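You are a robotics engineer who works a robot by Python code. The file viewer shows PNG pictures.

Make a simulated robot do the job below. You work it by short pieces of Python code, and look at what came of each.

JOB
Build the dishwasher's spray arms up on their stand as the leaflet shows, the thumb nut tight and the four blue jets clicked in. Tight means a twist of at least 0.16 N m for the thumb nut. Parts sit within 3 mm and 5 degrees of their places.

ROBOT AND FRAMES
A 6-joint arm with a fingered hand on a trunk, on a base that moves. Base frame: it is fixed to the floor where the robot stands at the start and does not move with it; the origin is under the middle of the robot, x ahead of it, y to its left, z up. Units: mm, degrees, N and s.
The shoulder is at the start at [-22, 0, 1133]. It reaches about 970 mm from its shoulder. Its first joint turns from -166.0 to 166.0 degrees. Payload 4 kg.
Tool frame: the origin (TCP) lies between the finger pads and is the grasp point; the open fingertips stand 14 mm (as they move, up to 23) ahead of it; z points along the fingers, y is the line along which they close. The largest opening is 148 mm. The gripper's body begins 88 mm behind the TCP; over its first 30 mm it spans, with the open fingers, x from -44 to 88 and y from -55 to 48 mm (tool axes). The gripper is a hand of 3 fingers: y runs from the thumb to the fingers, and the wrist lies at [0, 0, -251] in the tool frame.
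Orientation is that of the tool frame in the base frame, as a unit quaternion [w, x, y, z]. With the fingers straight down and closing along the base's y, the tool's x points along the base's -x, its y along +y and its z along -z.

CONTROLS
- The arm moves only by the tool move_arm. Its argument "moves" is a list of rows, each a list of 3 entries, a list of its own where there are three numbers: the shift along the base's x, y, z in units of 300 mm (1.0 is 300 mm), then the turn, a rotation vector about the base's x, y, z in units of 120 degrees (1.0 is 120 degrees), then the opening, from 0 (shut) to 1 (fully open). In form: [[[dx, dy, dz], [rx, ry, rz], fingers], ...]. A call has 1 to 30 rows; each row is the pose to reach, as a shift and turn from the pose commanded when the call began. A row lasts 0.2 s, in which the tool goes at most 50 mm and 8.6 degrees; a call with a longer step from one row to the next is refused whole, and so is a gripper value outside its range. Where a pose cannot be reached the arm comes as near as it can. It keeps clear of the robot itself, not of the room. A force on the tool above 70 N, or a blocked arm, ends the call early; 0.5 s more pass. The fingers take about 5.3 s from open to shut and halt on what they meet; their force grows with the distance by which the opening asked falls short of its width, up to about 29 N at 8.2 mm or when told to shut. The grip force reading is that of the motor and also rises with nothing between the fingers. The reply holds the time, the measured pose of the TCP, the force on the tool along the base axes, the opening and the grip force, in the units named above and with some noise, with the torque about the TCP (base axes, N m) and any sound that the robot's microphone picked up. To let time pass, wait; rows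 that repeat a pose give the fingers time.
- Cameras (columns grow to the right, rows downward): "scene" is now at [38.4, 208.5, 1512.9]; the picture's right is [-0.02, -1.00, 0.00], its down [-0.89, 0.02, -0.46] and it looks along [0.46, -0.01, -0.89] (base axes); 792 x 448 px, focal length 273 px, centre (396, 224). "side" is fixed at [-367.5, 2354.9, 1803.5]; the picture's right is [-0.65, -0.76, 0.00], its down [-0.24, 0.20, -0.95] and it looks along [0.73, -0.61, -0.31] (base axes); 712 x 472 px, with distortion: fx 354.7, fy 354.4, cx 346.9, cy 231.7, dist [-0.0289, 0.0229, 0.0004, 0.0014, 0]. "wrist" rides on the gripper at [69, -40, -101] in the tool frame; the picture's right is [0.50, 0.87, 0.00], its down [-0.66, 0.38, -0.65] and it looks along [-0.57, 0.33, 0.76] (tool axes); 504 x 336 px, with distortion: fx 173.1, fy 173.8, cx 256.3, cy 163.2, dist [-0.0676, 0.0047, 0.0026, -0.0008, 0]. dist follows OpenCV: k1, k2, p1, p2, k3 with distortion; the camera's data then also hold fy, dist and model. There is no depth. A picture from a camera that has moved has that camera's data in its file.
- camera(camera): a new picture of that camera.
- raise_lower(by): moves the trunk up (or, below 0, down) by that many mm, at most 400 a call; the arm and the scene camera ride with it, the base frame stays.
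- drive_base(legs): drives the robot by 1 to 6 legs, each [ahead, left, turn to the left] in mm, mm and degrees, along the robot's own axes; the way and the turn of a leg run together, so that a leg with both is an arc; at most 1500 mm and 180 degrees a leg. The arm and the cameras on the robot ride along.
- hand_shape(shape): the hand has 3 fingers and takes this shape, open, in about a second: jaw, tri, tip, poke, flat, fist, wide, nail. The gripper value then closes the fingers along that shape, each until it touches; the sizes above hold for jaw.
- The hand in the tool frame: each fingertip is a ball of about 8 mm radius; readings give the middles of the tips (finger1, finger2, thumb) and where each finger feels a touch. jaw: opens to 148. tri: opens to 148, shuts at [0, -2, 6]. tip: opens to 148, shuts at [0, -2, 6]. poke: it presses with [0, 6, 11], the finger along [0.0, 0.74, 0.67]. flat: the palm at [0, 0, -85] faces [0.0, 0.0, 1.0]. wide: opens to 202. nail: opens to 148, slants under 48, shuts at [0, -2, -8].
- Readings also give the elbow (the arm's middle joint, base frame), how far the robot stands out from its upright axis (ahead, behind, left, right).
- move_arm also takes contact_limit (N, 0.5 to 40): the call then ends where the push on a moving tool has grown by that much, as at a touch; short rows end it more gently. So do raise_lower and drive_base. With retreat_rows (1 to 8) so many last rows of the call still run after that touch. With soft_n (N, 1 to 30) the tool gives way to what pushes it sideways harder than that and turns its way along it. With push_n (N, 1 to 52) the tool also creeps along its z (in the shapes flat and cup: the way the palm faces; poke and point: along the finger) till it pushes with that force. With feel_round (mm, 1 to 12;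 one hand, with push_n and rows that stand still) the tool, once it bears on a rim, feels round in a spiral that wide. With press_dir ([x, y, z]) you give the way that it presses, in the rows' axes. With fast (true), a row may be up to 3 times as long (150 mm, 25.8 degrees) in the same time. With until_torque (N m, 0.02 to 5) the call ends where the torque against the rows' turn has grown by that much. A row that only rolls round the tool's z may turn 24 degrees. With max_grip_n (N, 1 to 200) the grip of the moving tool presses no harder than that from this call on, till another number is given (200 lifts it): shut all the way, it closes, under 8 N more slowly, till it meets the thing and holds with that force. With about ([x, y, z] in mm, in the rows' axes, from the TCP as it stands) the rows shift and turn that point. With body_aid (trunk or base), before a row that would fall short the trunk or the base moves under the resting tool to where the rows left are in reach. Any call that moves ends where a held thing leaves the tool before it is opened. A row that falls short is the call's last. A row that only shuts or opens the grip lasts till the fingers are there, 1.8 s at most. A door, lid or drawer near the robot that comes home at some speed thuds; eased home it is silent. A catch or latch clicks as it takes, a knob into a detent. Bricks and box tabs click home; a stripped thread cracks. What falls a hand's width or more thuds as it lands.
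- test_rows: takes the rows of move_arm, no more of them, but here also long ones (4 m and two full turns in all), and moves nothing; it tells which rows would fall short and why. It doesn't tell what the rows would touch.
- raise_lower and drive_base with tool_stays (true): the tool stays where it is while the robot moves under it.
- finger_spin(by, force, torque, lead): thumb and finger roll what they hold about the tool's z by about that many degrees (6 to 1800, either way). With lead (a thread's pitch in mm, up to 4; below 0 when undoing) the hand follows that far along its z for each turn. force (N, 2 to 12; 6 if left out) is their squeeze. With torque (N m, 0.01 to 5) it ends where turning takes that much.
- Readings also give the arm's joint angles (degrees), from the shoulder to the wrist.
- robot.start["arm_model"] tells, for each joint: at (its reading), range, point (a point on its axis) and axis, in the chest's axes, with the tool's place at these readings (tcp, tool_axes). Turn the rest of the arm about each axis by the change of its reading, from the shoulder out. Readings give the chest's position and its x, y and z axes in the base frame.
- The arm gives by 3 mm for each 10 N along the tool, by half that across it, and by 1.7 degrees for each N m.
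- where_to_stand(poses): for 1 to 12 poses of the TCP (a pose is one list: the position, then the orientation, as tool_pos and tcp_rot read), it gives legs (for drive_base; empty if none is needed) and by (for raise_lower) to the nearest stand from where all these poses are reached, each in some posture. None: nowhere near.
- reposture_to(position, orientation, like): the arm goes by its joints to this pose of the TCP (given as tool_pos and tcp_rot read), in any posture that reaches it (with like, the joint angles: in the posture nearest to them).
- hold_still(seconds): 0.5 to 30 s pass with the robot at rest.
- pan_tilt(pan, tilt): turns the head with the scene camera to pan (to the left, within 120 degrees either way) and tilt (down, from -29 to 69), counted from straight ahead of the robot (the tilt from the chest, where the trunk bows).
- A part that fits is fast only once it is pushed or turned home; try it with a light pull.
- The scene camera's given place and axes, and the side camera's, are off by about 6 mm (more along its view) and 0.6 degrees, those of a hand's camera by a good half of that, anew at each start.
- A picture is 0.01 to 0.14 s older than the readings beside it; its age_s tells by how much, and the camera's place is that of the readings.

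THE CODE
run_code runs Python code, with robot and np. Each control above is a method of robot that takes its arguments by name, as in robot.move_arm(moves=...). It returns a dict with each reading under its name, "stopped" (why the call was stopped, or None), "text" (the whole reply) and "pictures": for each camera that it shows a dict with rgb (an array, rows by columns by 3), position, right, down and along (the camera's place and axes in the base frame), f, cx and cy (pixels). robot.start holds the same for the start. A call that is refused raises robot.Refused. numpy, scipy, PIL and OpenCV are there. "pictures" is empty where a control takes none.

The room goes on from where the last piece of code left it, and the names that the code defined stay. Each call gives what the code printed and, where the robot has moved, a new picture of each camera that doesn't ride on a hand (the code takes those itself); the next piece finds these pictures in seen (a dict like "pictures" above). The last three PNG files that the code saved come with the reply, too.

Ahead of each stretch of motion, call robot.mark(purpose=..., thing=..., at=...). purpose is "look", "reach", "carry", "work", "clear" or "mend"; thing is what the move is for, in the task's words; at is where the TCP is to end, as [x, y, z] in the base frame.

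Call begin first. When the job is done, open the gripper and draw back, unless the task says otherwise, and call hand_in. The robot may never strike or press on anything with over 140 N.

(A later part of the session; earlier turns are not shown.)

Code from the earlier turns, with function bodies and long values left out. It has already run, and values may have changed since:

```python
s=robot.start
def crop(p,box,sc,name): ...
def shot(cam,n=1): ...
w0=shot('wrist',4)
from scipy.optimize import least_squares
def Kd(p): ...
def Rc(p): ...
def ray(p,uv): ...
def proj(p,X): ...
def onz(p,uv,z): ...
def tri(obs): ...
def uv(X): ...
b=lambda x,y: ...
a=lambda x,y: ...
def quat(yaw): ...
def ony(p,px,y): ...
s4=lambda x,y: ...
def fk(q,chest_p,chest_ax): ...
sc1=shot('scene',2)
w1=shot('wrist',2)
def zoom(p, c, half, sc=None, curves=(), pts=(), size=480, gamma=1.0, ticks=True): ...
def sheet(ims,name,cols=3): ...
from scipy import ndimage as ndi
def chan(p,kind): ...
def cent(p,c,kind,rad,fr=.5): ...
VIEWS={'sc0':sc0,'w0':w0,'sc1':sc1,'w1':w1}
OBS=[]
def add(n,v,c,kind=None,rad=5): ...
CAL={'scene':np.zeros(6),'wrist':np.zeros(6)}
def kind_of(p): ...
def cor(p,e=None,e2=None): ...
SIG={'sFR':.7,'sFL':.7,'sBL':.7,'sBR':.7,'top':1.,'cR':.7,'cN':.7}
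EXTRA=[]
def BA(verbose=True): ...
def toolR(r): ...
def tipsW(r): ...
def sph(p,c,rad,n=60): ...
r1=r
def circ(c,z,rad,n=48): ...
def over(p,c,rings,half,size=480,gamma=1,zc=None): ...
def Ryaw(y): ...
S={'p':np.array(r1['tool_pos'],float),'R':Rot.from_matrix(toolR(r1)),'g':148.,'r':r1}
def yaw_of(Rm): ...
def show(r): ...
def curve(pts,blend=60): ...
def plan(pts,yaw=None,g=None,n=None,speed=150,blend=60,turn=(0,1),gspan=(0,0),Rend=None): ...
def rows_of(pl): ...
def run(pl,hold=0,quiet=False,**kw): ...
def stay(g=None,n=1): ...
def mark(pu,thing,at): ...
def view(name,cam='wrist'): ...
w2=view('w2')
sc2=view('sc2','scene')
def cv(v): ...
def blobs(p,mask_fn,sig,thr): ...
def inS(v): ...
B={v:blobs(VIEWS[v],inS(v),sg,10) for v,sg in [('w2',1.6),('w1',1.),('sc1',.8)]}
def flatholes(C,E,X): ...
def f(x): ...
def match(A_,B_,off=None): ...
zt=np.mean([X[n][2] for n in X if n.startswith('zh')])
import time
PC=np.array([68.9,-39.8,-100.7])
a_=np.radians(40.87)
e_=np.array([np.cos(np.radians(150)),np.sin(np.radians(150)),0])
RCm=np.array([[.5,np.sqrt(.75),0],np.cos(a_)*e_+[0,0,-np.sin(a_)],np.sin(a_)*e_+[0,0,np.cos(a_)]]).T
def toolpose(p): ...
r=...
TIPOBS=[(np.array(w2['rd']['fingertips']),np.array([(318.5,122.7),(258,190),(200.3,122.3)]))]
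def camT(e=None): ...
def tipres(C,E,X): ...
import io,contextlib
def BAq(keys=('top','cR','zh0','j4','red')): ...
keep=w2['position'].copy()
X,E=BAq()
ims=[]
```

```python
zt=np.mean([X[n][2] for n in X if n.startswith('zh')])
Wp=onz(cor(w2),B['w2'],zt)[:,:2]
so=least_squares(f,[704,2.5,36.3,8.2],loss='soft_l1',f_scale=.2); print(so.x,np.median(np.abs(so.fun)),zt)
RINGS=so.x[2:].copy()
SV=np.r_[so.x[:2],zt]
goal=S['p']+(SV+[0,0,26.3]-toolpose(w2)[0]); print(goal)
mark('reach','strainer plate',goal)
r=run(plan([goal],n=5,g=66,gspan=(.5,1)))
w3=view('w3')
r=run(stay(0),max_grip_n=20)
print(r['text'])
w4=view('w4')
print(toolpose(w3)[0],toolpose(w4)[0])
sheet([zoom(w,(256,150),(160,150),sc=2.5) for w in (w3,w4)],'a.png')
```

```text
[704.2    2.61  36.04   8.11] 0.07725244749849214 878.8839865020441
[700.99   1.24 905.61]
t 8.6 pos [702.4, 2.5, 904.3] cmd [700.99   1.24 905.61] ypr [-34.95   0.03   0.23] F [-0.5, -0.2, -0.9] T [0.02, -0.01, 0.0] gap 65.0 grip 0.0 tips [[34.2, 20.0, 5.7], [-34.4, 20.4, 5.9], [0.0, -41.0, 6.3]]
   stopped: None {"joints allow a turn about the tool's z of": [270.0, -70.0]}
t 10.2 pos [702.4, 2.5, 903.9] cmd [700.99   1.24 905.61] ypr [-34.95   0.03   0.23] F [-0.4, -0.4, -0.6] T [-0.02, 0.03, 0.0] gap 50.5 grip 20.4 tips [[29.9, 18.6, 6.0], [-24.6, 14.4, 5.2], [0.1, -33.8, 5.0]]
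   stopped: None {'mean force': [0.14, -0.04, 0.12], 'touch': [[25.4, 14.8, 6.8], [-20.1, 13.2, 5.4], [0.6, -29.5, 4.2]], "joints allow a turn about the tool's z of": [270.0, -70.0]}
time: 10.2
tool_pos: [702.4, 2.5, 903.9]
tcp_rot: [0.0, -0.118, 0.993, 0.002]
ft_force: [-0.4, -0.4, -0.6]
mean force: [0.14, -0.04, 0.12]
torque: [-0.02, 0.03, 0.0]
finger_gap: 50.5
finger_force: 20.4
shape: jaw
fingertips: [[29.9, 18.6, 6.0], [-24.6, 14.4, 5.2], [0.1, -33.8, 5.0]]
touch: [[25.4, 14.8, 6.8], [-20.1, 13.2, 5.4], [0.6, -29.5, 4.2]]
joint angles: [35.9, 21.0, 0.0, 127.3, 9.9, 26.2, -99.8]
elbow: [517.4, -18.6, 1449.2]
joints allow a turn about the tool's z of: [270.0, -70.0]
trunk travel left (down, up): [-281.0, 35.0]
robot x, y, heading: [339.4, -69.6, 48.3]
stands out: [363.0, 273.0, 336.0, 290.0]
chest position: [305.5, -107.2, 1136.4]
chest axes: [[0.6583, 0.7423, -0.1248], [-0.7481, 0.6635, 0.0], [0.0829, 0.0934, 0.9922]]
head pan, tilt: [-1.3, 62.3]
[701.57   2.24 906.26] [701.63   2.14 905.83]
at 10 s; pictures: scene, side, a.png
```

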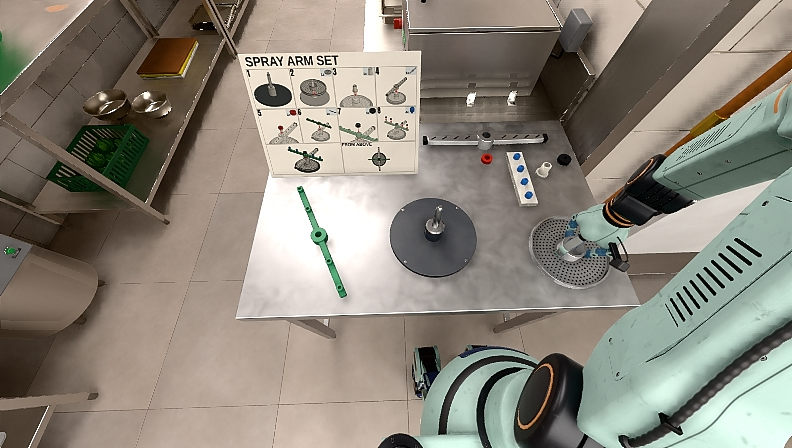

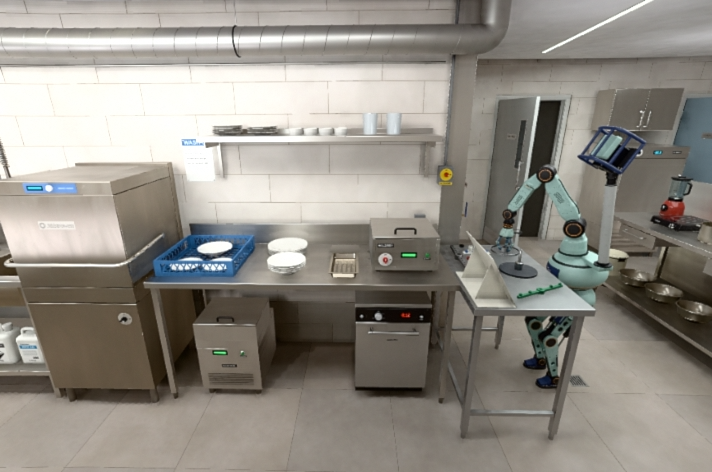

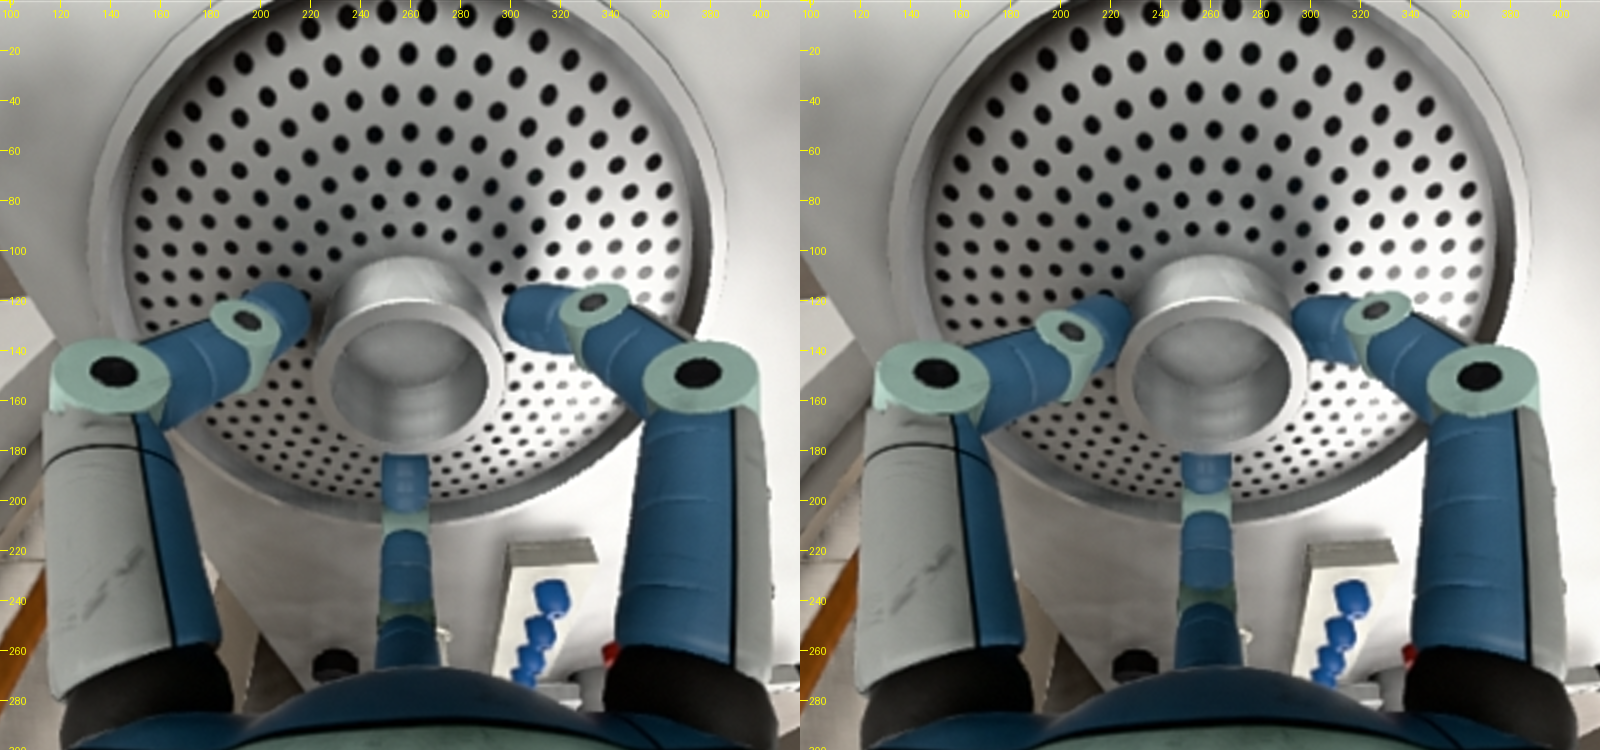

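```python
def fixview(p):
    # camera pose rebuilt from the tool reading
    q=dict(p); Rt=toolR(p['rd']); q['position']=np.array(p['rd']['tool_pos'])+Rt@PC; q['right'],q['down'],q['along']=(Rt@RCm).T; return q
def sieve_in_tool(p,z0,xy0=(0,0),sg=2.0,tilt=True):
    q=camT()
    def mk(o):
        rr=np.linalg.norm(onz(q,o,z0)[:,:2]-xy0,axis=1); return (rr>33)&(rr<80)
    Bp=blobs(p,mk,sg,12); D=ray(q,Bp)
    def g(x):
        n=np.array([x[3],x[4],1.]); n/=np.linalg.norm(n); t=((x[:3]-q['position'])@n)/(D@n)
        rr=np.linalg.norm(q['position']+D*t[:,None]-x[:3],axis=1); return rr-RINGS[0]-RINGS[1]*np.round((rr-RINGS[0])/RINGS[1])
    best=min((least_squares(g,[xy0[0]+dx,xy0[1]+dy,z0+dz,0,0],loss='cauchy',f_scale=.3) for dx in(-2,0,2) for dy in (-2,0,2) for dz in (-3,0,3)),key=lambda s_:s_.cost)
    return best.x[:3],np.degrees(best.x[3:]),np.median(np.abs(best.fun)),len(Bp)
for w,z0 in ((w2,86),(w3,26),(w4,26)):
    c,tl,e,n=sieve_in_tool(w,z0); t_,R_=toolpose(w)
    print(c,tl,round(e,3),n,'| by reading',w['rd']['tool_pos']+toolR(w['rd'])@c,'| by camera',t_+R_@c, yaw_of(R_))
```

```text
[ 1.45  2.81 85.88] [ 0.14 -0.65] 0.056 138 | by reading [700.89   1.94 878.73] | by camera [704.16   2.68 878.7 ] [-35.    -0.01   0.28]
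[ 0.59 -0.01 25.97] [-0.11 -0.49] 0.065 144 | by reading [701.82   2.45 878.33] | by camera [700.95   2.17 880.28] [-34.86   0.12   0.18]
[ 1.42  0.29 25.61] [-0.14 -0.41] 0.061 147 | by reading [700.94   2.55 878.29] | by camera [700.12   2.16 880.22] [-34.85   0.13   0.17]
at 10 s; pictures: none, as the robot has not moved
```

```python
w0['rd']=s; w1['rd']=r1
for k in ('w0','w1','w2','w3','w4'): VIEWS[k]=fixview(VIEWS[k])
def view(name,cam='wrist'):
    p=shot(cam,2); p['rd']={k:v for k,v in S['r'].items() if k!='pictures'}
    if cam=='wrist': p=fixview(p)
    VIEWS[name]=p; return p
def BA(verbose=True):
    names=sorted({o[0] for o in OBS}); vs=sorted({o[1] for o in OBS})
    names=[n for n in names if sum(o[0]==n for o in OBS)>1]
    X0=[tri([(cor(VIEWS[v]),c) for m,v,c in OBS if m==n])[0] for n in names]
    def un(x):
        return {'scene':x[:6],'wrist':x[6:12]},{v:x[12+6*i:18+6*i] for i,v in enumerate(vs)},{n:x[12+6*len(vs)+3*i:15+6*len(vs)+3*i] for i,n in enumerate(names)}
    def f(x):
        C,E,X=un(x); res=[C['scene']/[4,4,7,.4,.4,.4],C['wrist']/[2.2,2.2,4,.25,.25,.25]]
        for v in vs:
            kd=kind_of(VIEWS[v])
            res.append(E[v]/([.3,.3,.3,.06,.06,.06] if kd=='wrist' else [1.7,1.7,1.7,.1,.1,.1]))
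            q=cor(VIEWS[v],C[kd],E[v]); oo=[o for o in OBS if o[1]==v and o[0] in X]
            if oo: res.append(((proj(q,np.array([X[o[0]] for o in oo]))-np.array([o[2] for o in oo]))/np.array([SIG.get(o[0],.25) for o in oo])[:,None]).ravel())
        zj=np.array([X[k][2] for k in ('j1','j2','j3','j4')]); res.append((zj-zj.mean())/.3)
        zs=np.array([X[k][2] for k in ('sFR','sFL','sBL','sBR')]); res.append((zs-zs.mean())/.3)
        res.append([(X['cR'][2]-X['cN'][2])/.3])
        for g in EXTRA: res.append(g(C,E,X))
        return np.concatenate(res)
    so=least_squares(f,np.r_[CAL['scene'],CAL['wrist'],np.zeros(6*len(vs)),np.ravel(X0)],loss='soft_l1',f_scale=2)
    C,E,X=un(so.x); sd=np.sqrt(np.diag(np.linalg.inv(so.jac.T@so.jac))); Cs,_,Xs=un(sd)
    CAL.update(C)
    if verbose:
        print('cost',so.cost,len(so.fun)); print(C,Cs)
        for n in names: print(n,X[n],uv(X[n]),Xs[n])
    return X,E
X,E=BAq()
ST=np.mean([X[k] for k in ('sFR','sFL','sBL','sBR')],0); print(ST)
c_in=sieve_in_tool(VIEWS['w4'],26)[0]; print(c_in)
yw=20
goal=np.r_[ST[:2]-Ryaw(yw).apply(c_in)[:2],976]
p0=S['p']
pl=plan([[p0[0],p0[1],1085],[goal[0],goal[1],1085],goal],yaw=yw,blend=[140,30],speed=150,turn=(.08,.8))
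print(len(pl),robot.test_rows(moves=rows_of(pl))['text'])
mark('carry','strainer plate',goal)
r=run(pl,hold=2)
w5=view('w5'); sc5=view('sc5','scene')
print(sieve_in_tool(w5,26))
q=cor(w5)
zoom(w5,(256,190),(130,130),sc=4.5,curves=[proj(q,circ(ST,z,rad)) for z,rad in [(931,21.5),(931,7),(1006,7),(1018,4)]]).save('a.png')
```

```text
cost 21.106751807921505 273
{'scene': array([-1.98, -3.59,  7.52,  0.18,  0.08,  0.27]), 'wrist': array([-2.28,  0.23,  3.64,  0.11,  0.24, -0.19])} {'scene': array([2.16, 2.18, 2.11, 0.15, 0.15, 0.15]), 'wrist': array([0.4 , 0.38, 0.82, 0.09, 0.12, 0.11])}
cR [ 702.09 -180.8   875.34] [645.63 329.81 875.34] [2.93 1.66 2.67]
j4 [752.66 162.09 897.29] [456.3  620.13 897.29] [0.79 0.82 1.15]
red [784.82 323.09 882.91] [373.71 762.01 882.91] [1.13 1.16 1.37]
top [ 484.24  259.92 1017.76] [ 190.45  515.53 1017.76] [1.49 1.66 2.29]
zh0 [645.73 -51.54 879.19] [517.77 389.27 879.19] [0.6  0.55 1.09]
[484.64 261.22 888.07]
[ 1.52  0.38 25.64]
19 every row is in reach
fingertips at the last pose, as now bent (base frame): [[459.0, 242.0, 969.0], [483.0, 292.0, 970.0], [518.0, 251.0, 970.0]]
t 14.5 pos [487.1, 263.4, 975.3] cmd [485.56 262.49 976.  ] ypr [19.99 -0.19 -0.28] F [0.2, -0.3, -2.6] T [-0.01, 0.0, -0.01] gap 50.7 grip 19.8 tips [[29.9, 18.6, 6.0], [-24.3, 13.3, 4.7], [0.1, -33.8, 5.0]]
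   stopped: None {'mean force': [0.19, -0.02, -2.31], 'touch': [[27.4, 13.7, 6.2], [-19.1, 12.6, 4.8], [1.0, -30.1, 5.1]], "joints allow a turn about the tool's z of": [260.0, -80.0]}
(array([ 1.68,  0.33, 25.71]), array([-0.55, -0.09]), np.float64(0.06364770542226239), 151)
at 15 s; pictures: scene, side, a.png
```

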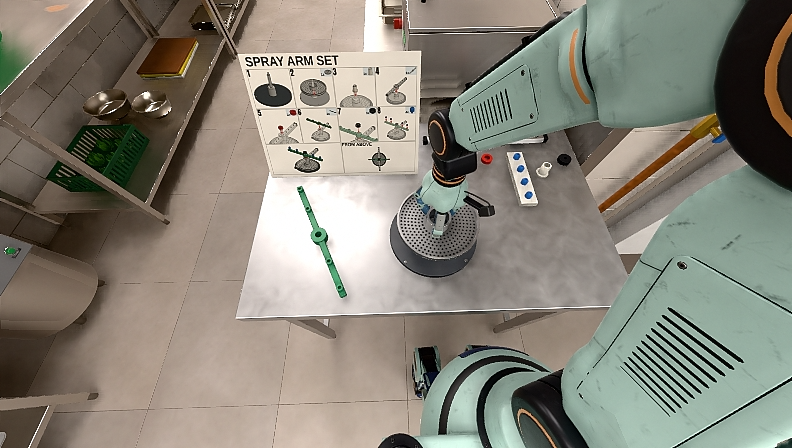

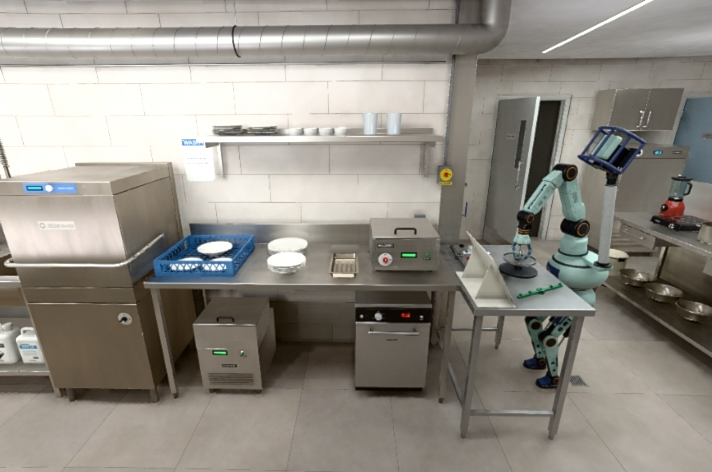

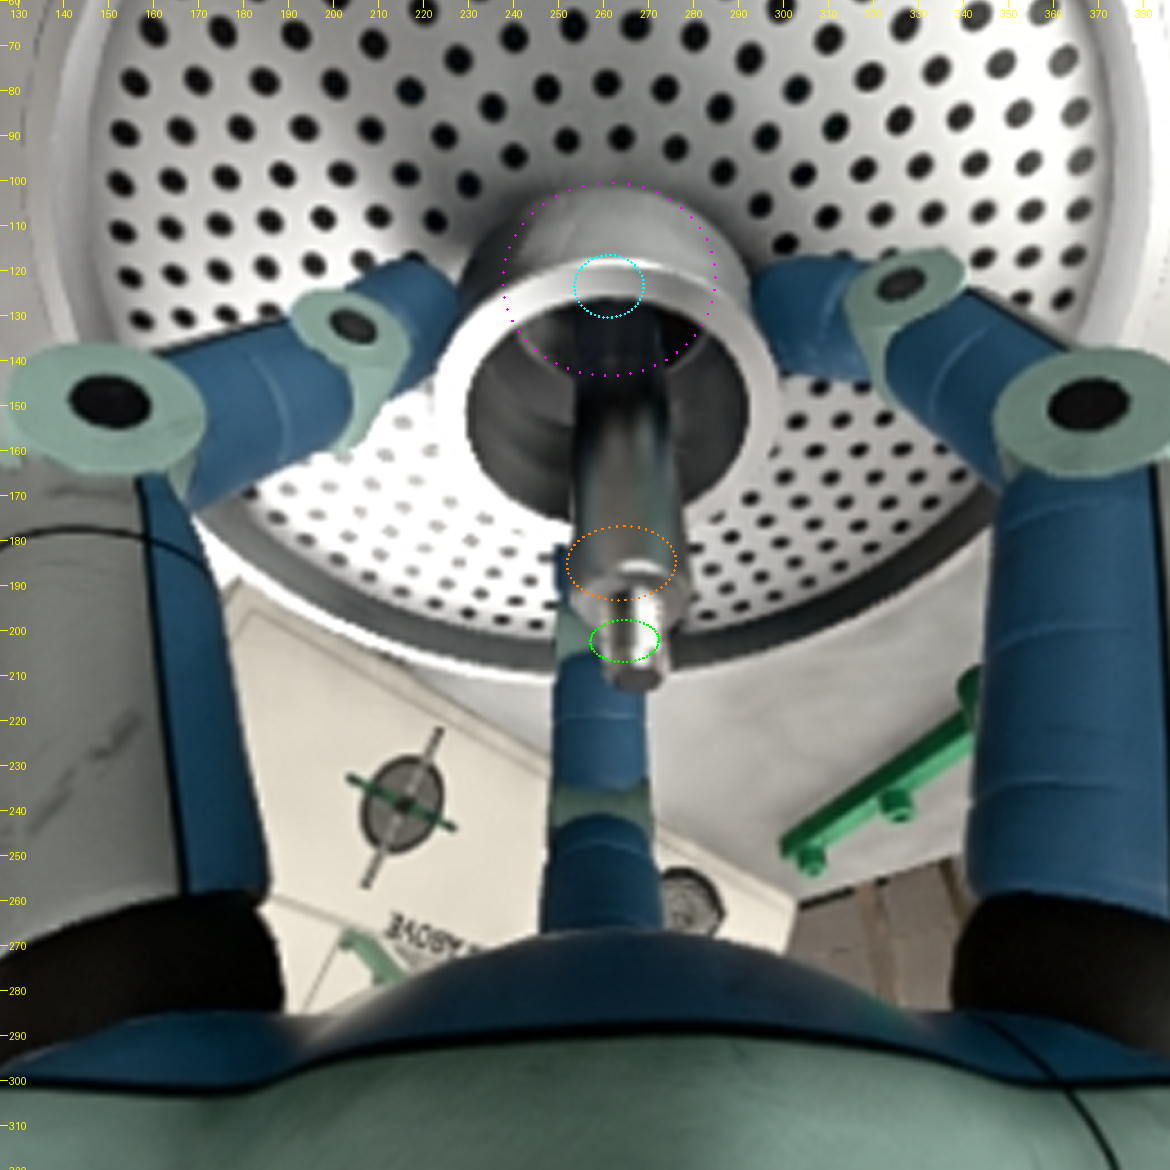

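```python
add('top','w5',(267,210))
def standres(C,E,X):
    m=np.mean([X[k] for k in ('sFR','sFL','sBL','sBR')],0); return (m[:2]-X['top'][:2])/.3
EXTRA[:]=[flatholes,tipres,standres]
X,E=BAq()
ST=X['top'].copy()
c_in=sieve_in_tool(w5,26)[0]; cw=w5['rd']['tool_pos']+toolR(w5['rd'])@c_in; print('sieve now',cw)
# scene camera: held strainer against the stand's disc
def edgefit(p,q,c,z,rad,kind,pol,ang=(0,360),rng=3,n=90):
    ch=chan(p,kind); t=np.radians(np.linspace(ang[0],ang[1],n,endpoint=False)); out=[]
    for a_ in t:
        e=np.array([np.cos(a_),np.sin(a_),0]); tg=np.array([-e[1],e[0],0]); P0=np.r_[c[:2],z]+rad*e
        u0=proj(q,P0); tt=proj(q,P0+tg*.1)-u0; nn=np.array([tt[1],-tt[0]]); nn/=np.linalg.norm(nn)
        if nn@(proj(q,P0+e*.1)-u0)<0: nn=-nn
        ss=np.arange(-rng,rng+.01,.1); v=ndi.map_coordinates(ch,[u0[1]+ss*nn[1],u0[0]+ss*nn[0]],order=3 if False else 1)
        gd=ndi.gaussian_filter1d(v,6,order=1,mode='nearest')*pol; out.append(u0+ss[np.argmax(gd)]*nn)
    return np.array(out)
def cfit(P2,rad=None):
    g=lambda x:np.linalg.norm(P2-x[:2],axis=1)-(rad or x[2])
    m=P2.mean(0); so=least_squares(g,np.r_[m,np.linalg.norm(P2-m,axis=1).mean()],loss='cauchy',f_scale=.5); return so.x,np.median(np.abs(so.fun))
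for v in ('sc0','sc1','sc2','w0','w1'):
    q=cv(v); e=edgefit(VIEWS[v],q,ST,881,112,'bright',1); print(v,cfit(onz(q,e,881)[:,:2]))
q=cor(sc5)
e=edgefit(sc2,q,ST,881,112,'bright',1); print('disc in sc5 frame',cfit(onz(q,e,881)[:,:2]),cent(sc5,(318,233.5),'darkG',5)-cent(sc2,(318,233.5),'darkG',5),cent(sc5,(528,194),'blue',6)-cent(sc2,(528,194),'blue',6))
Bp=blobs(sc5,lambda o:np.abs(np.linalg.norm(onz(q,o,cw[2])[:,:2]-cw[:2],axis=1)-57)<24,.8,10); Wp=onz(q,Bp,cw[2])[:,:2]
so=min((least_squares(f,[cw[0]+dx,cw[1]+dy,*RINGS],loss='cauchy',f_scale=.4) for dx in(-2,0,2) for dy in (-2,0,2)),key=lambda s_:s_.cost); print('sieve in sc5',so.x,np.median(np.abs(so.fun)))
q=cv('w5')
zoom(w5,(262,168),52,size=1000,gamma=.7,curves=[proj(q,circ(ST,z,rad)) for z,rad in [(931,21.5),(931,7.5),(970,7.5),(ST[2]-11,7.5),(ST[2],4)]]).save('a.png')
```

```text
cost 25.590822693871132 283
{'scene': array([-2.05, -4.39,  6.69,  0.12,  0.06,  0.29]), 'wrist': array([-2.43,  0.18,  3.35,  0.1 ,  0.31, -0.16])} {'scene': array([2.14, 2.18, 2.06, 0.15, 0.15, 0.14]), 'wrist': array([0.36, 0.38, 0.82, 0.08, 0.1 , 0.11])}
cR [ 700.74 -180.29  876.61] [644.29 329.29 876.61] [2.85 1.65 2.59]
j4 [752.21 162.15 897.69] [455.92 619.87 897.69] [0.73 0.82 1.15]
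red [784.22 323.11 883.49] [373.24 761.64 883.49] [0.98 1.16 1.36]
top [ 483.9   261.11 1021.94] [ 189.4   516.2  1021.94] [0.59 0.97 1.15]
zh0 [645.41 -51.52 879.43] [517.52 389.08 879.43] [0.59 0.54 1.1 ]
sieve now [486.25 261.63 949.81]
sc0 (array([485.98, 261.03, 112.3 ]), np.float64(0.6820211225678818))
sc1 (array([485.63, 261.37, 111.5 ]), np.float64(0.4771169431441251))
sc2 (array([485.41, 260.77, 111.56]), np.float64(0.4704762907360518))
w0 (array([484.43, 261.37, 112.23]), np.float64(1.2391313565858724))
w1 (array([482.53, 261.67, 111.91]), np.float64(0.5989596252306413))
disc in sc5 frame (array([485.42, 260.88, 111.59]), np.float64(0.45983441070777786)) [0.   0.01] [0.16 0.08]
sieve in sc5 [487.91 259.04  35.89   8.13] 0.14569276646975737
at 15 s; pictures: a.png
```

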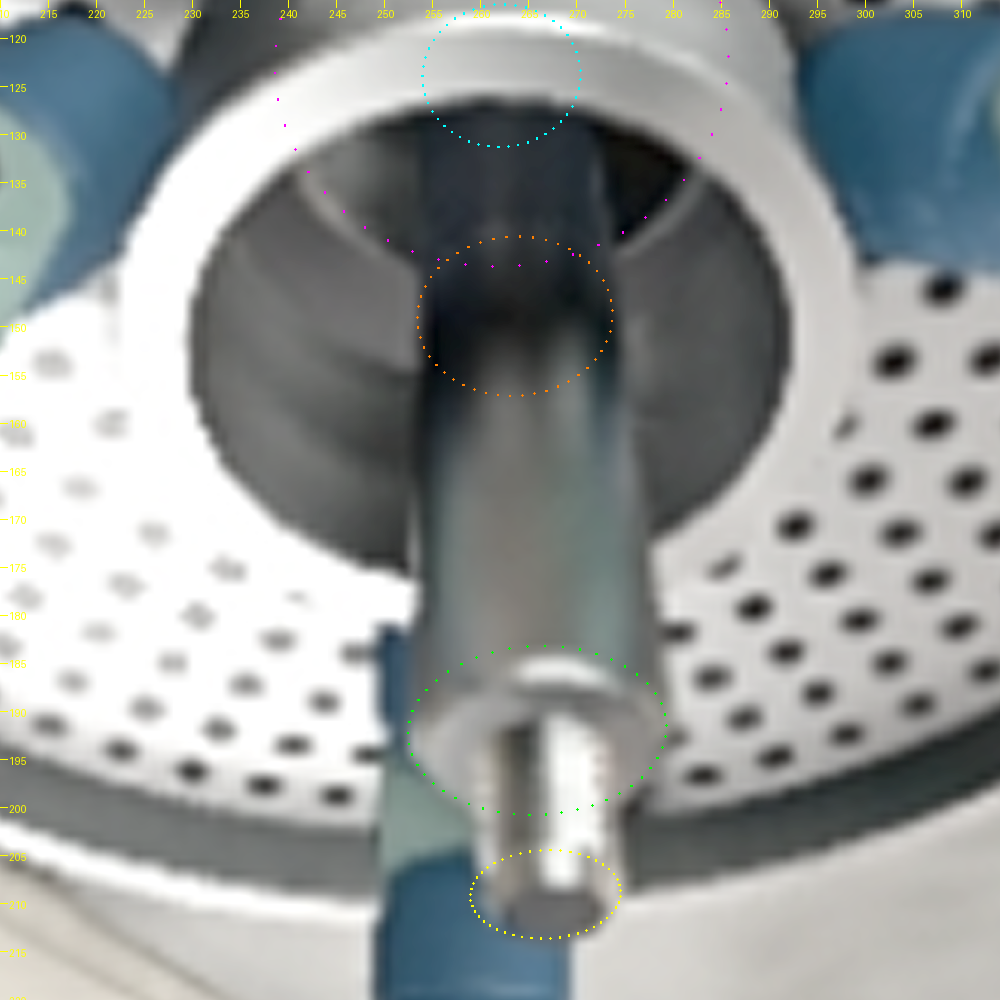

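```python
p0=S['p']; g1=p0+[-2.4,.3,0]
goal=np.r_[g1[:2],940.5]
mark('carry','strainer plate',goal)
r=run(plan([np.r_[g1[:2],968],goal],n=9,blend=4),hold=2,contact_limit=6)
w6=view('w6')
c_in,tl,_,_=sieve_in_tool(w6,26); print(c_in,tl,r['tool_pos']+toolR(r)@c_in)
q=cor(w6)
zoom(w6,(256,200),(130,130),sc=4,curves=[proj(q,circ(ST,z,rad)) for z,rad in [(931,21.5),(931,7.5),(1011,7.5),(1022,4)]]).save('a.png')
```

```text
t 17.0 pos [484.0, 264.5, 941.5] cmd [483.16 262.79 940.5 ] ypr [19.99 -0.19 -0.28] F [-0.3, 1.0, -1.5] T [-0.01, -0.02, 0.0] gap 50.5 grip 19.8 tips [[29.9, 18.6, 6.0], [-24.0, 15.2, 4.8], [0.1, -33.8, 5.0]]
   stopped: None {'mean force': [-0.34, -0.1, -2.43], 'touch': [[25.7, 15.4, 5.7], [-19.4, 13.1, 5.3], [0.6, -27.6, 5.0]], "joints allow a turn about the tool's z of": [260.0, -80.0]}
[ 1.81  0.67 25.46] [-0.43 -0.46] [482.8  262.93 916.05]
at 17 s; pictures: scene, side, a.png
```

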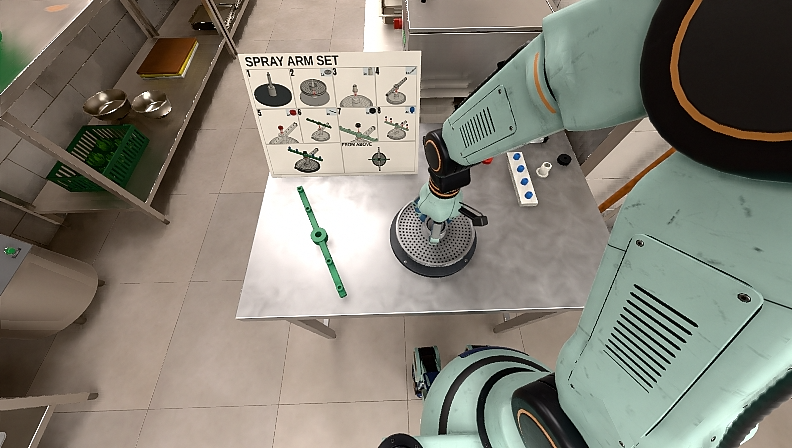

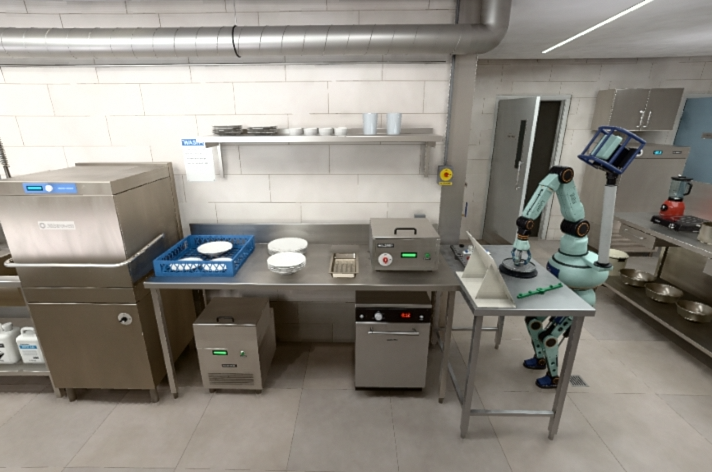

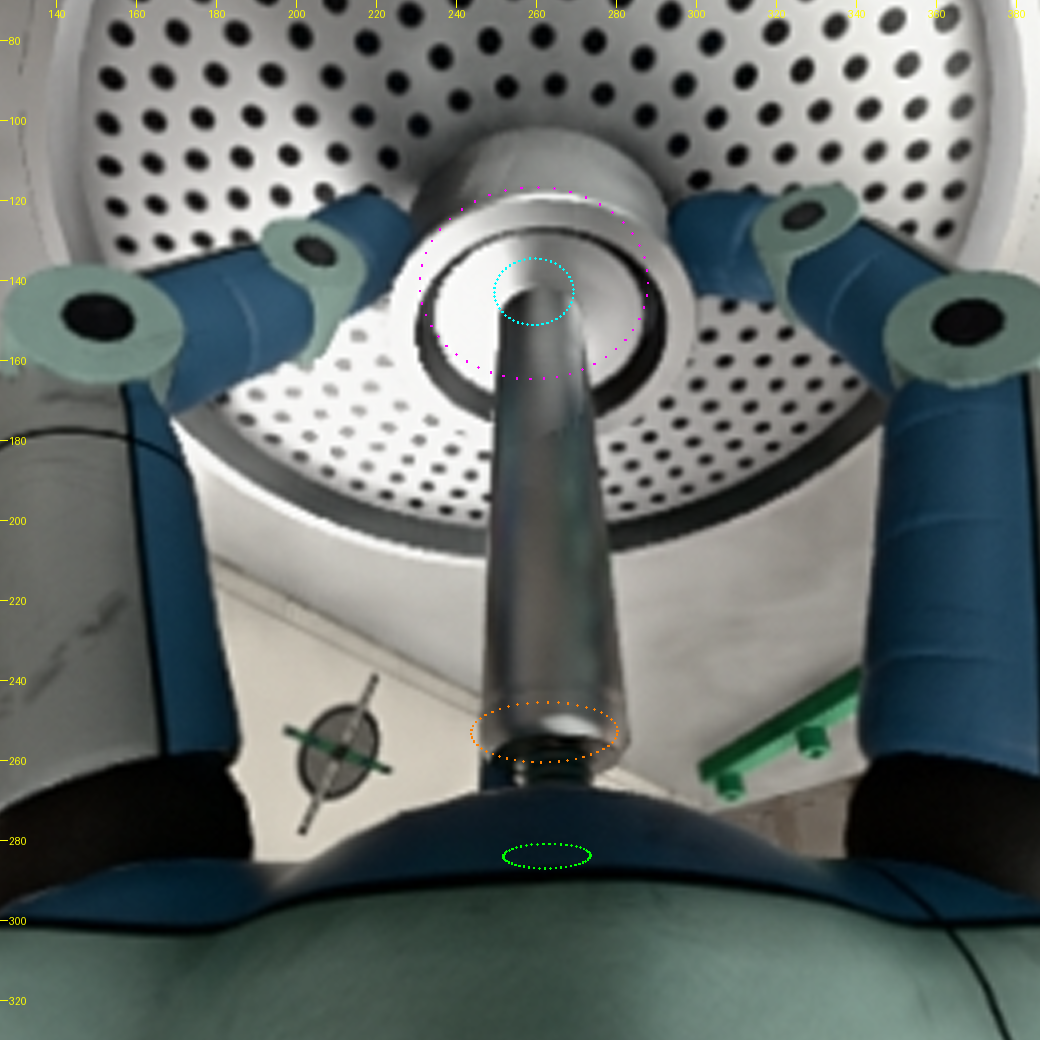

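```python
mark('clear','strainer plate',S['p'])
r=run(stay(62))
print(r['text'])
w7=view('w7'); sc7=view('sc7','scene')
for z0 in (48,54):
    c_in,tl,e,n=sieve_in_tool(w7,z0,(1.8,.7),sg=1.8); print(c_in,tl,e,n,r['tool_pos']+toolR(r)@c_in)
q=cor(w7)
zoom(w7,(256,160),(130,130),sc=4.5).save('a.png')
```

```text
t 18.1 pos [484.1, 264.6, 941.6] cmd [483.16 262.79 940.5 ] ypr [19.99 -0.19 -0.28] F [-0.3, -0.7, 0.8] T [0.0, -0.01, 0.0] gap 61.2 grip 0.1 tips [[34.4, 19.8, 5.9], [-33.6, 19.0, 5.4], [0.7, -38.1, 6.0]]
   stopped: None {'mean force': [-0.22, 0.11, -1.15], "joints allow a turn about the tool's z of": [260.0, -80.0]}
time: 18.1
tool_pos: [484.1, 264.6, 941.6]
tcp_rot: [0.0, -0.563, 0.827, -0.003]
ft_force: [-0.3, -0.7, 0.8]
mean force: [-0.22, 0.11, -1.15]
torque: [0.0, -0.01, 0.0]
finger_gap: 61.2
finger_force: 0.1
shape: jaw
fingertips: [[34.4, 19.8, 5.9], [-33.6, 19.0, 5.4], [0.7, -38.1, 6.0]]
joint angles: [-17.6, 14.8, 0.0, 127.1, -4.5, 31.5, -88.8]
elbow: [406.5, 65.2, 1467.2]
joints allow a turn about the tool's z of: [260.0, -80.0]
trunk travel left (down, up): [-281.0, 35.0]
robot x, y, heading: [339.5, -69.6, 48.3]
stands out: [404.0, 273.0, 336.0, 260.0]
chest position: [305.4, -107.2, 1136.5]
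chest axes: [[0.6583, 0.7423, -0.1248], [-0.7482, 0.6635, 0.0], [0.0828, 0.0933, 0.9922]]
head pan, tilt: [-1.3, 62.3]
[ 1.48  1.45 49.39] [0.06 0.05] 0.05952805705531716 156 [482.37 263.51 892.21]
[ 1.48  1.45 49.39] [0.05 0.04] 0.060305873281265576 154 [482.37 263.51 892.21]
at 18 s; pictures: scene, side, a.png
```

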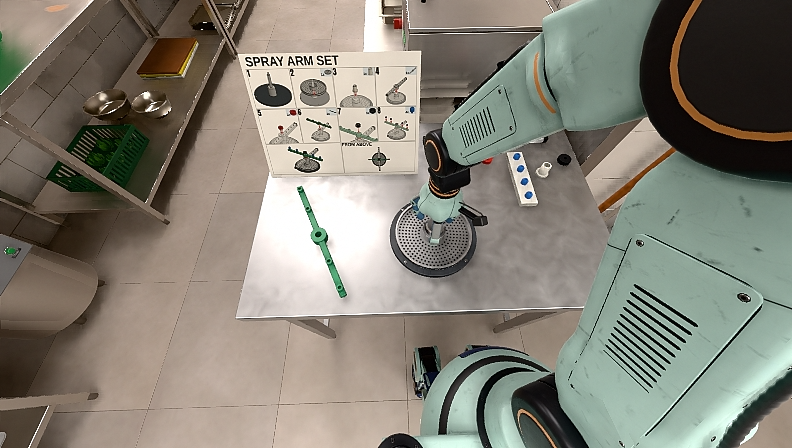

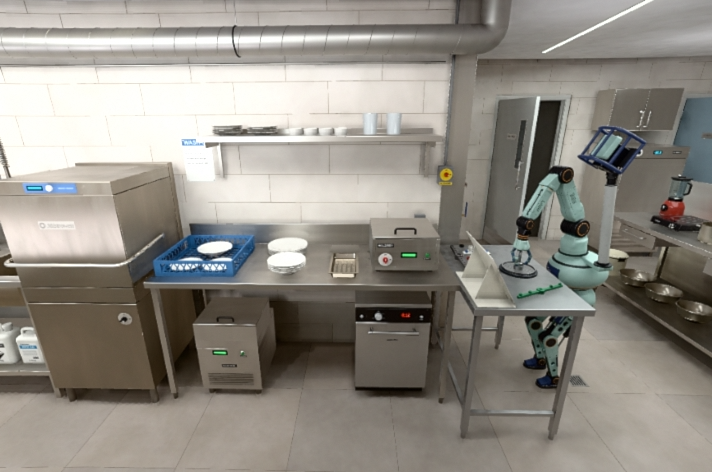

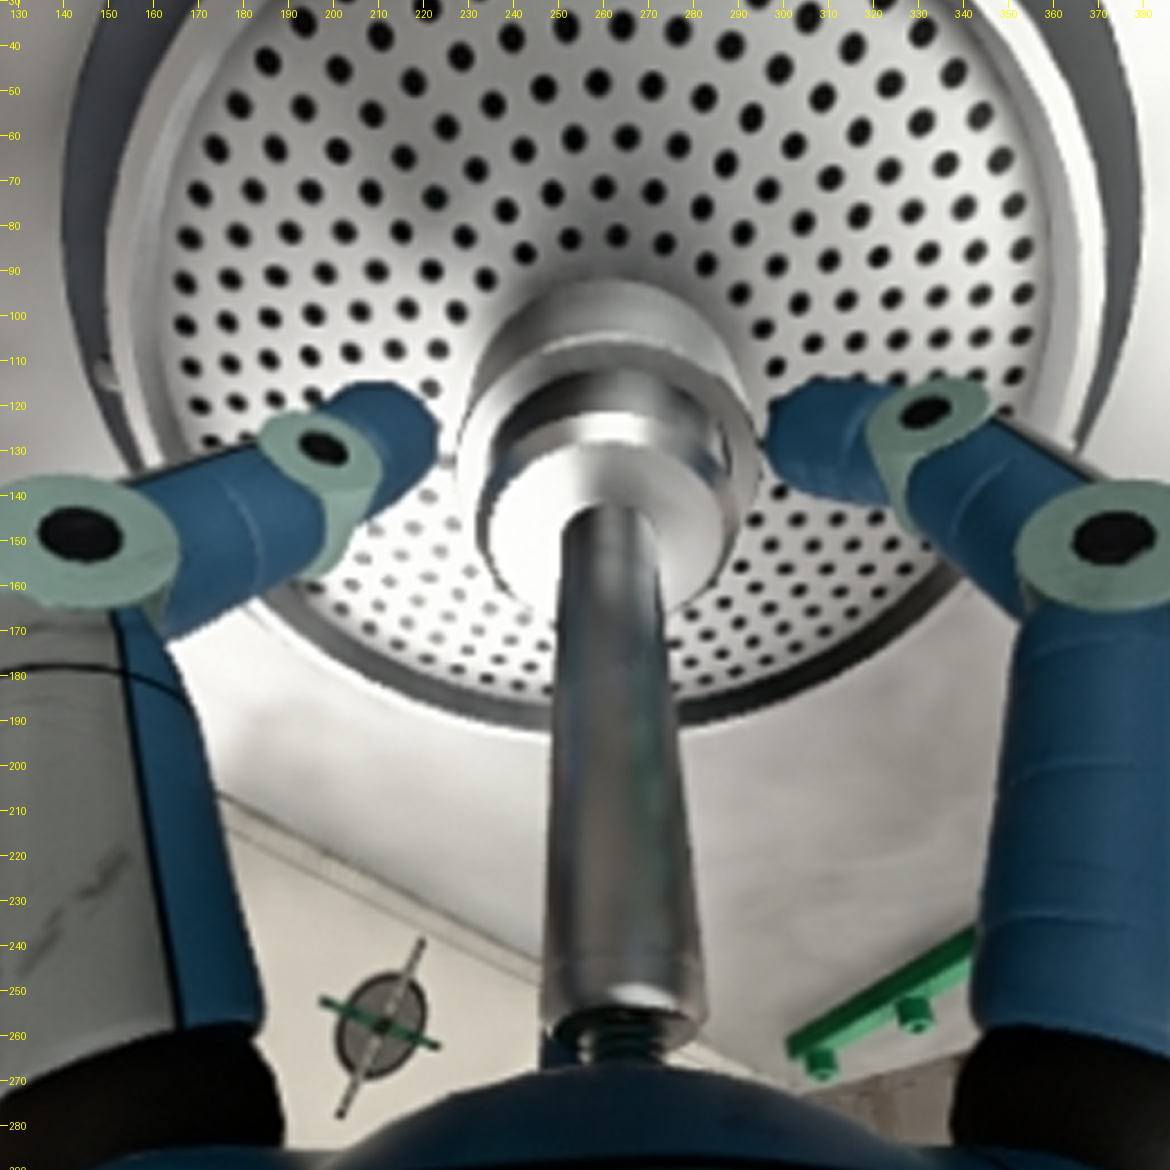

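```python
print(tri([(cor(w5),(266.3,194.7)),(cor(w7),(265.3,258.0))]))
ST=np.array([482.7,262.8,1021.])
q=cor(w7)
BU=X['bush']; print(BU, X['red'],X['hub'],X['nut'])
ims=[zoom(w7,(261,140),45,size=600,curves=[proj(q,circ(ST,z,rad)) for z,rad in [(936,19),(936,7.5),(932,21.5),(918.3,21.5)]]),
zoom(w7,(265,250),25,size=600,curves=[proj(q,circ(ST,z,rad)) for z,rad in [(1009,7.5),(1012,6.5)]]),
zoom(w5,(265,200),25,size=600,curves=[proj(cor(w5),circ(ST,z,rad)) for z,rad in [(1009,7.5),(1012,6.5),(1021,3)]])]
ims+=[zoom(VIEWS[v],proj(cv(v),BU-[0,0,18]),14,size=600,curves=[proj(cv(v),circ(BU,z,rad)) for z,rad in [(BU[2],8),(BU[2],12),(880,16),(876,16)]]) for v in ('sc0','sc1','w1')]
sheet(ims,'a.png')
```

```text
(array([ 483.25,  260.88, 1012.89]), [array([0.8, 0. ]), array([-1.1, -0. ])])
[863.53 183.05 910.81] [784.22 323.11 883.49] [832.24 371.59 909.96] [944.5  163.86 885.42]
at 18 s; pictures: a.png
```

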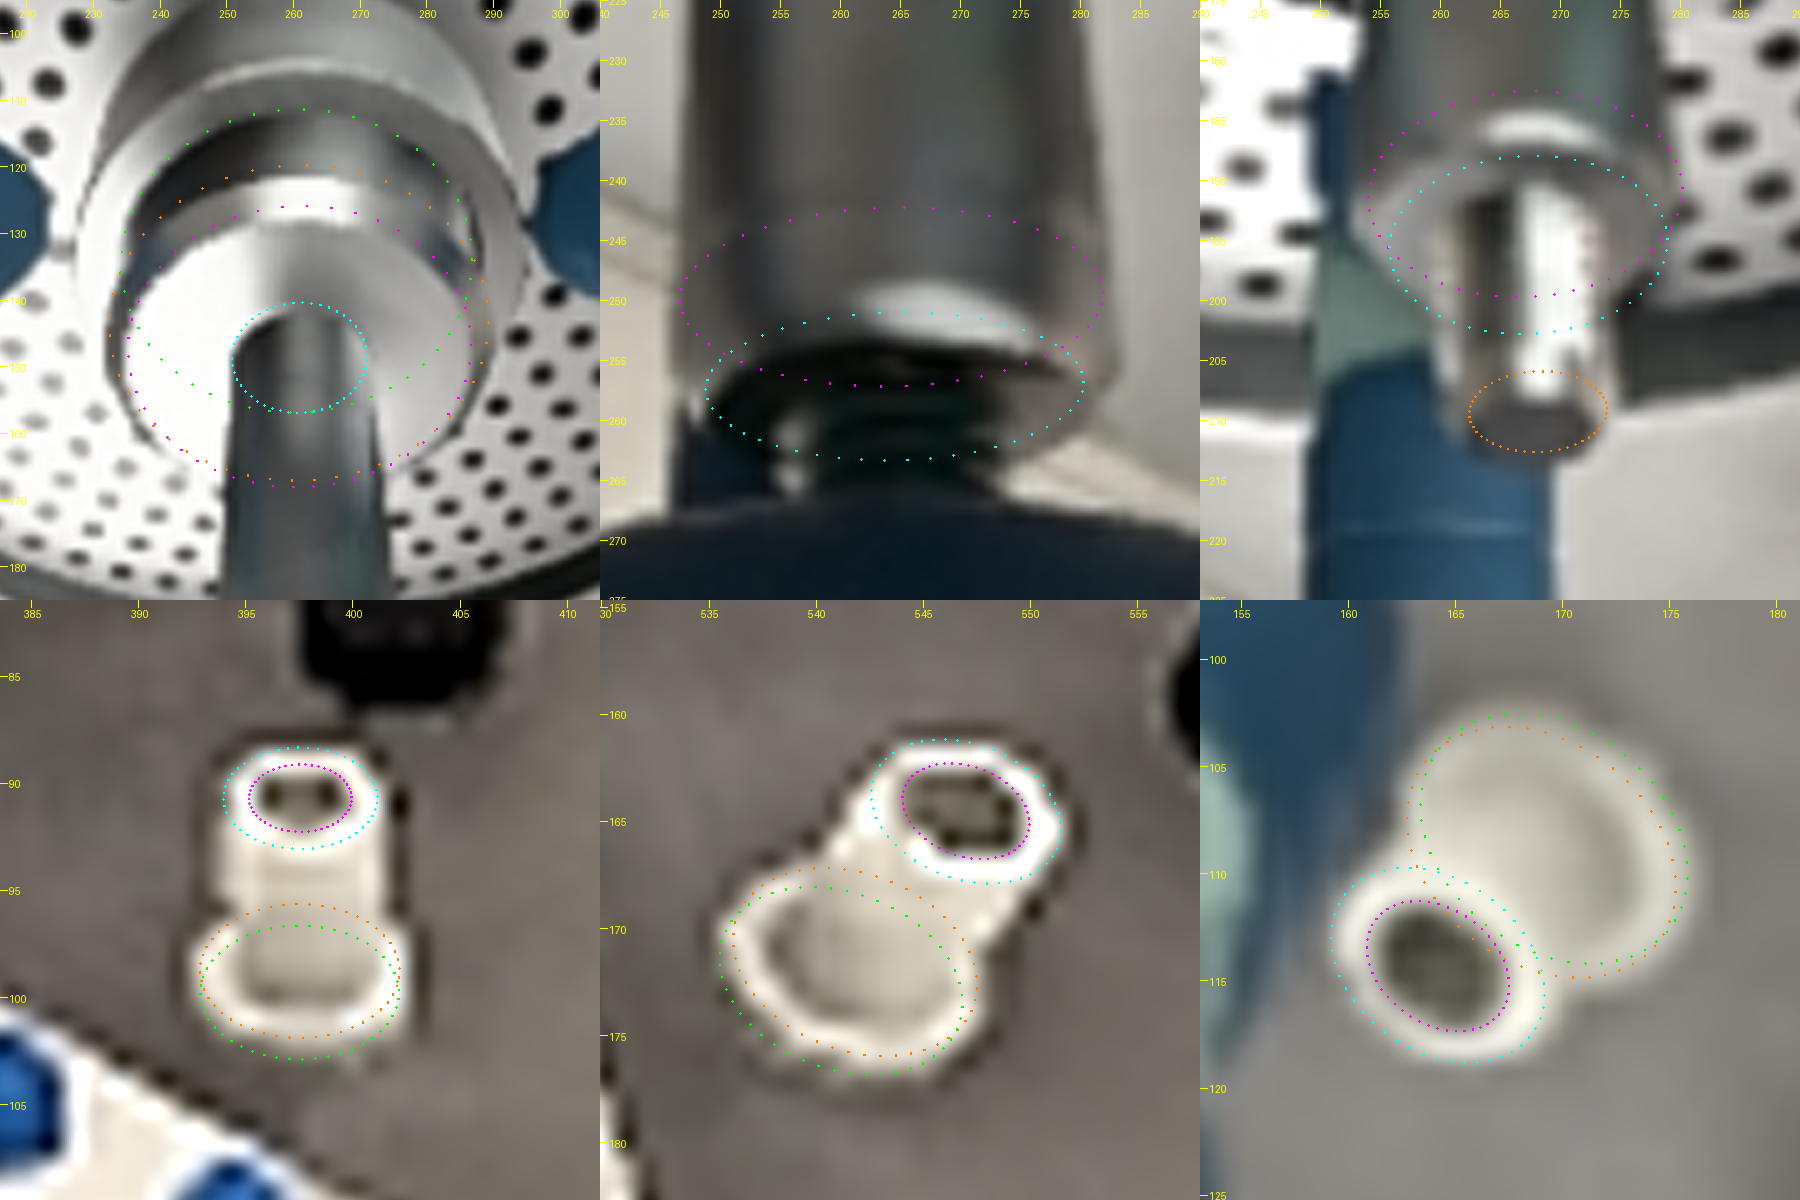

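```python
ST=np.array([483.0,262.8,1022.])
p0=S['p']; goal=np.r_[BU[:2],940]
pl=plan([[p0[0],p0[1],1062],[goal[0],goal[1],1040],goal],yaw=-10,g=40,gspan=(.3,.7),blend=[25,110],speed=170,turn=(.2,.9))
print(len(pl),robot.test_rows(moves=rows_of(pl))['text'])
mark('reach','white bearing bush',np.r_[BU[:2],903])
r=run(pl,hold=1)
w8=view('w8')
q=cor(w8)
zoom(w8,(252,168),(252,168),sc=3,curves=[proj(q,circ(BU,z,rad)) for z,rad in [(BU[2],8),(BU[2],12),(880,16)]],pts=[proj(q,X[k]) for k in ('j1','j2','j3','j4','red','hub','nut')]).save('a.png')
```

```text
17 every row is in reach
fingertips at the last pose, as now bent (base frame): [[826.0, 178.0, 933.0], [879.0, 219.0, 933.0], [889.0, 154.0, 933.0]]
t 21.9 pos [865.2, 183.7, 940.6] cmd [863.53 183.05 940.  ] ypr [-9.86 -0.15 -0.07] F [-0.4, -0.4, 0.0] T [-0.02, 0.01, -0.03] gap 39.2 grip 0.1 tips [[23.8, 13.8, 6.2], [-24.5, 14.0, 5.3], [-0.2, -27.1, 6.3]]
   stopped: None {"joints allow a turn about the tool's z of": [270.0, -60.0]}
at 22 s; pictures: scene, side, a.png
```

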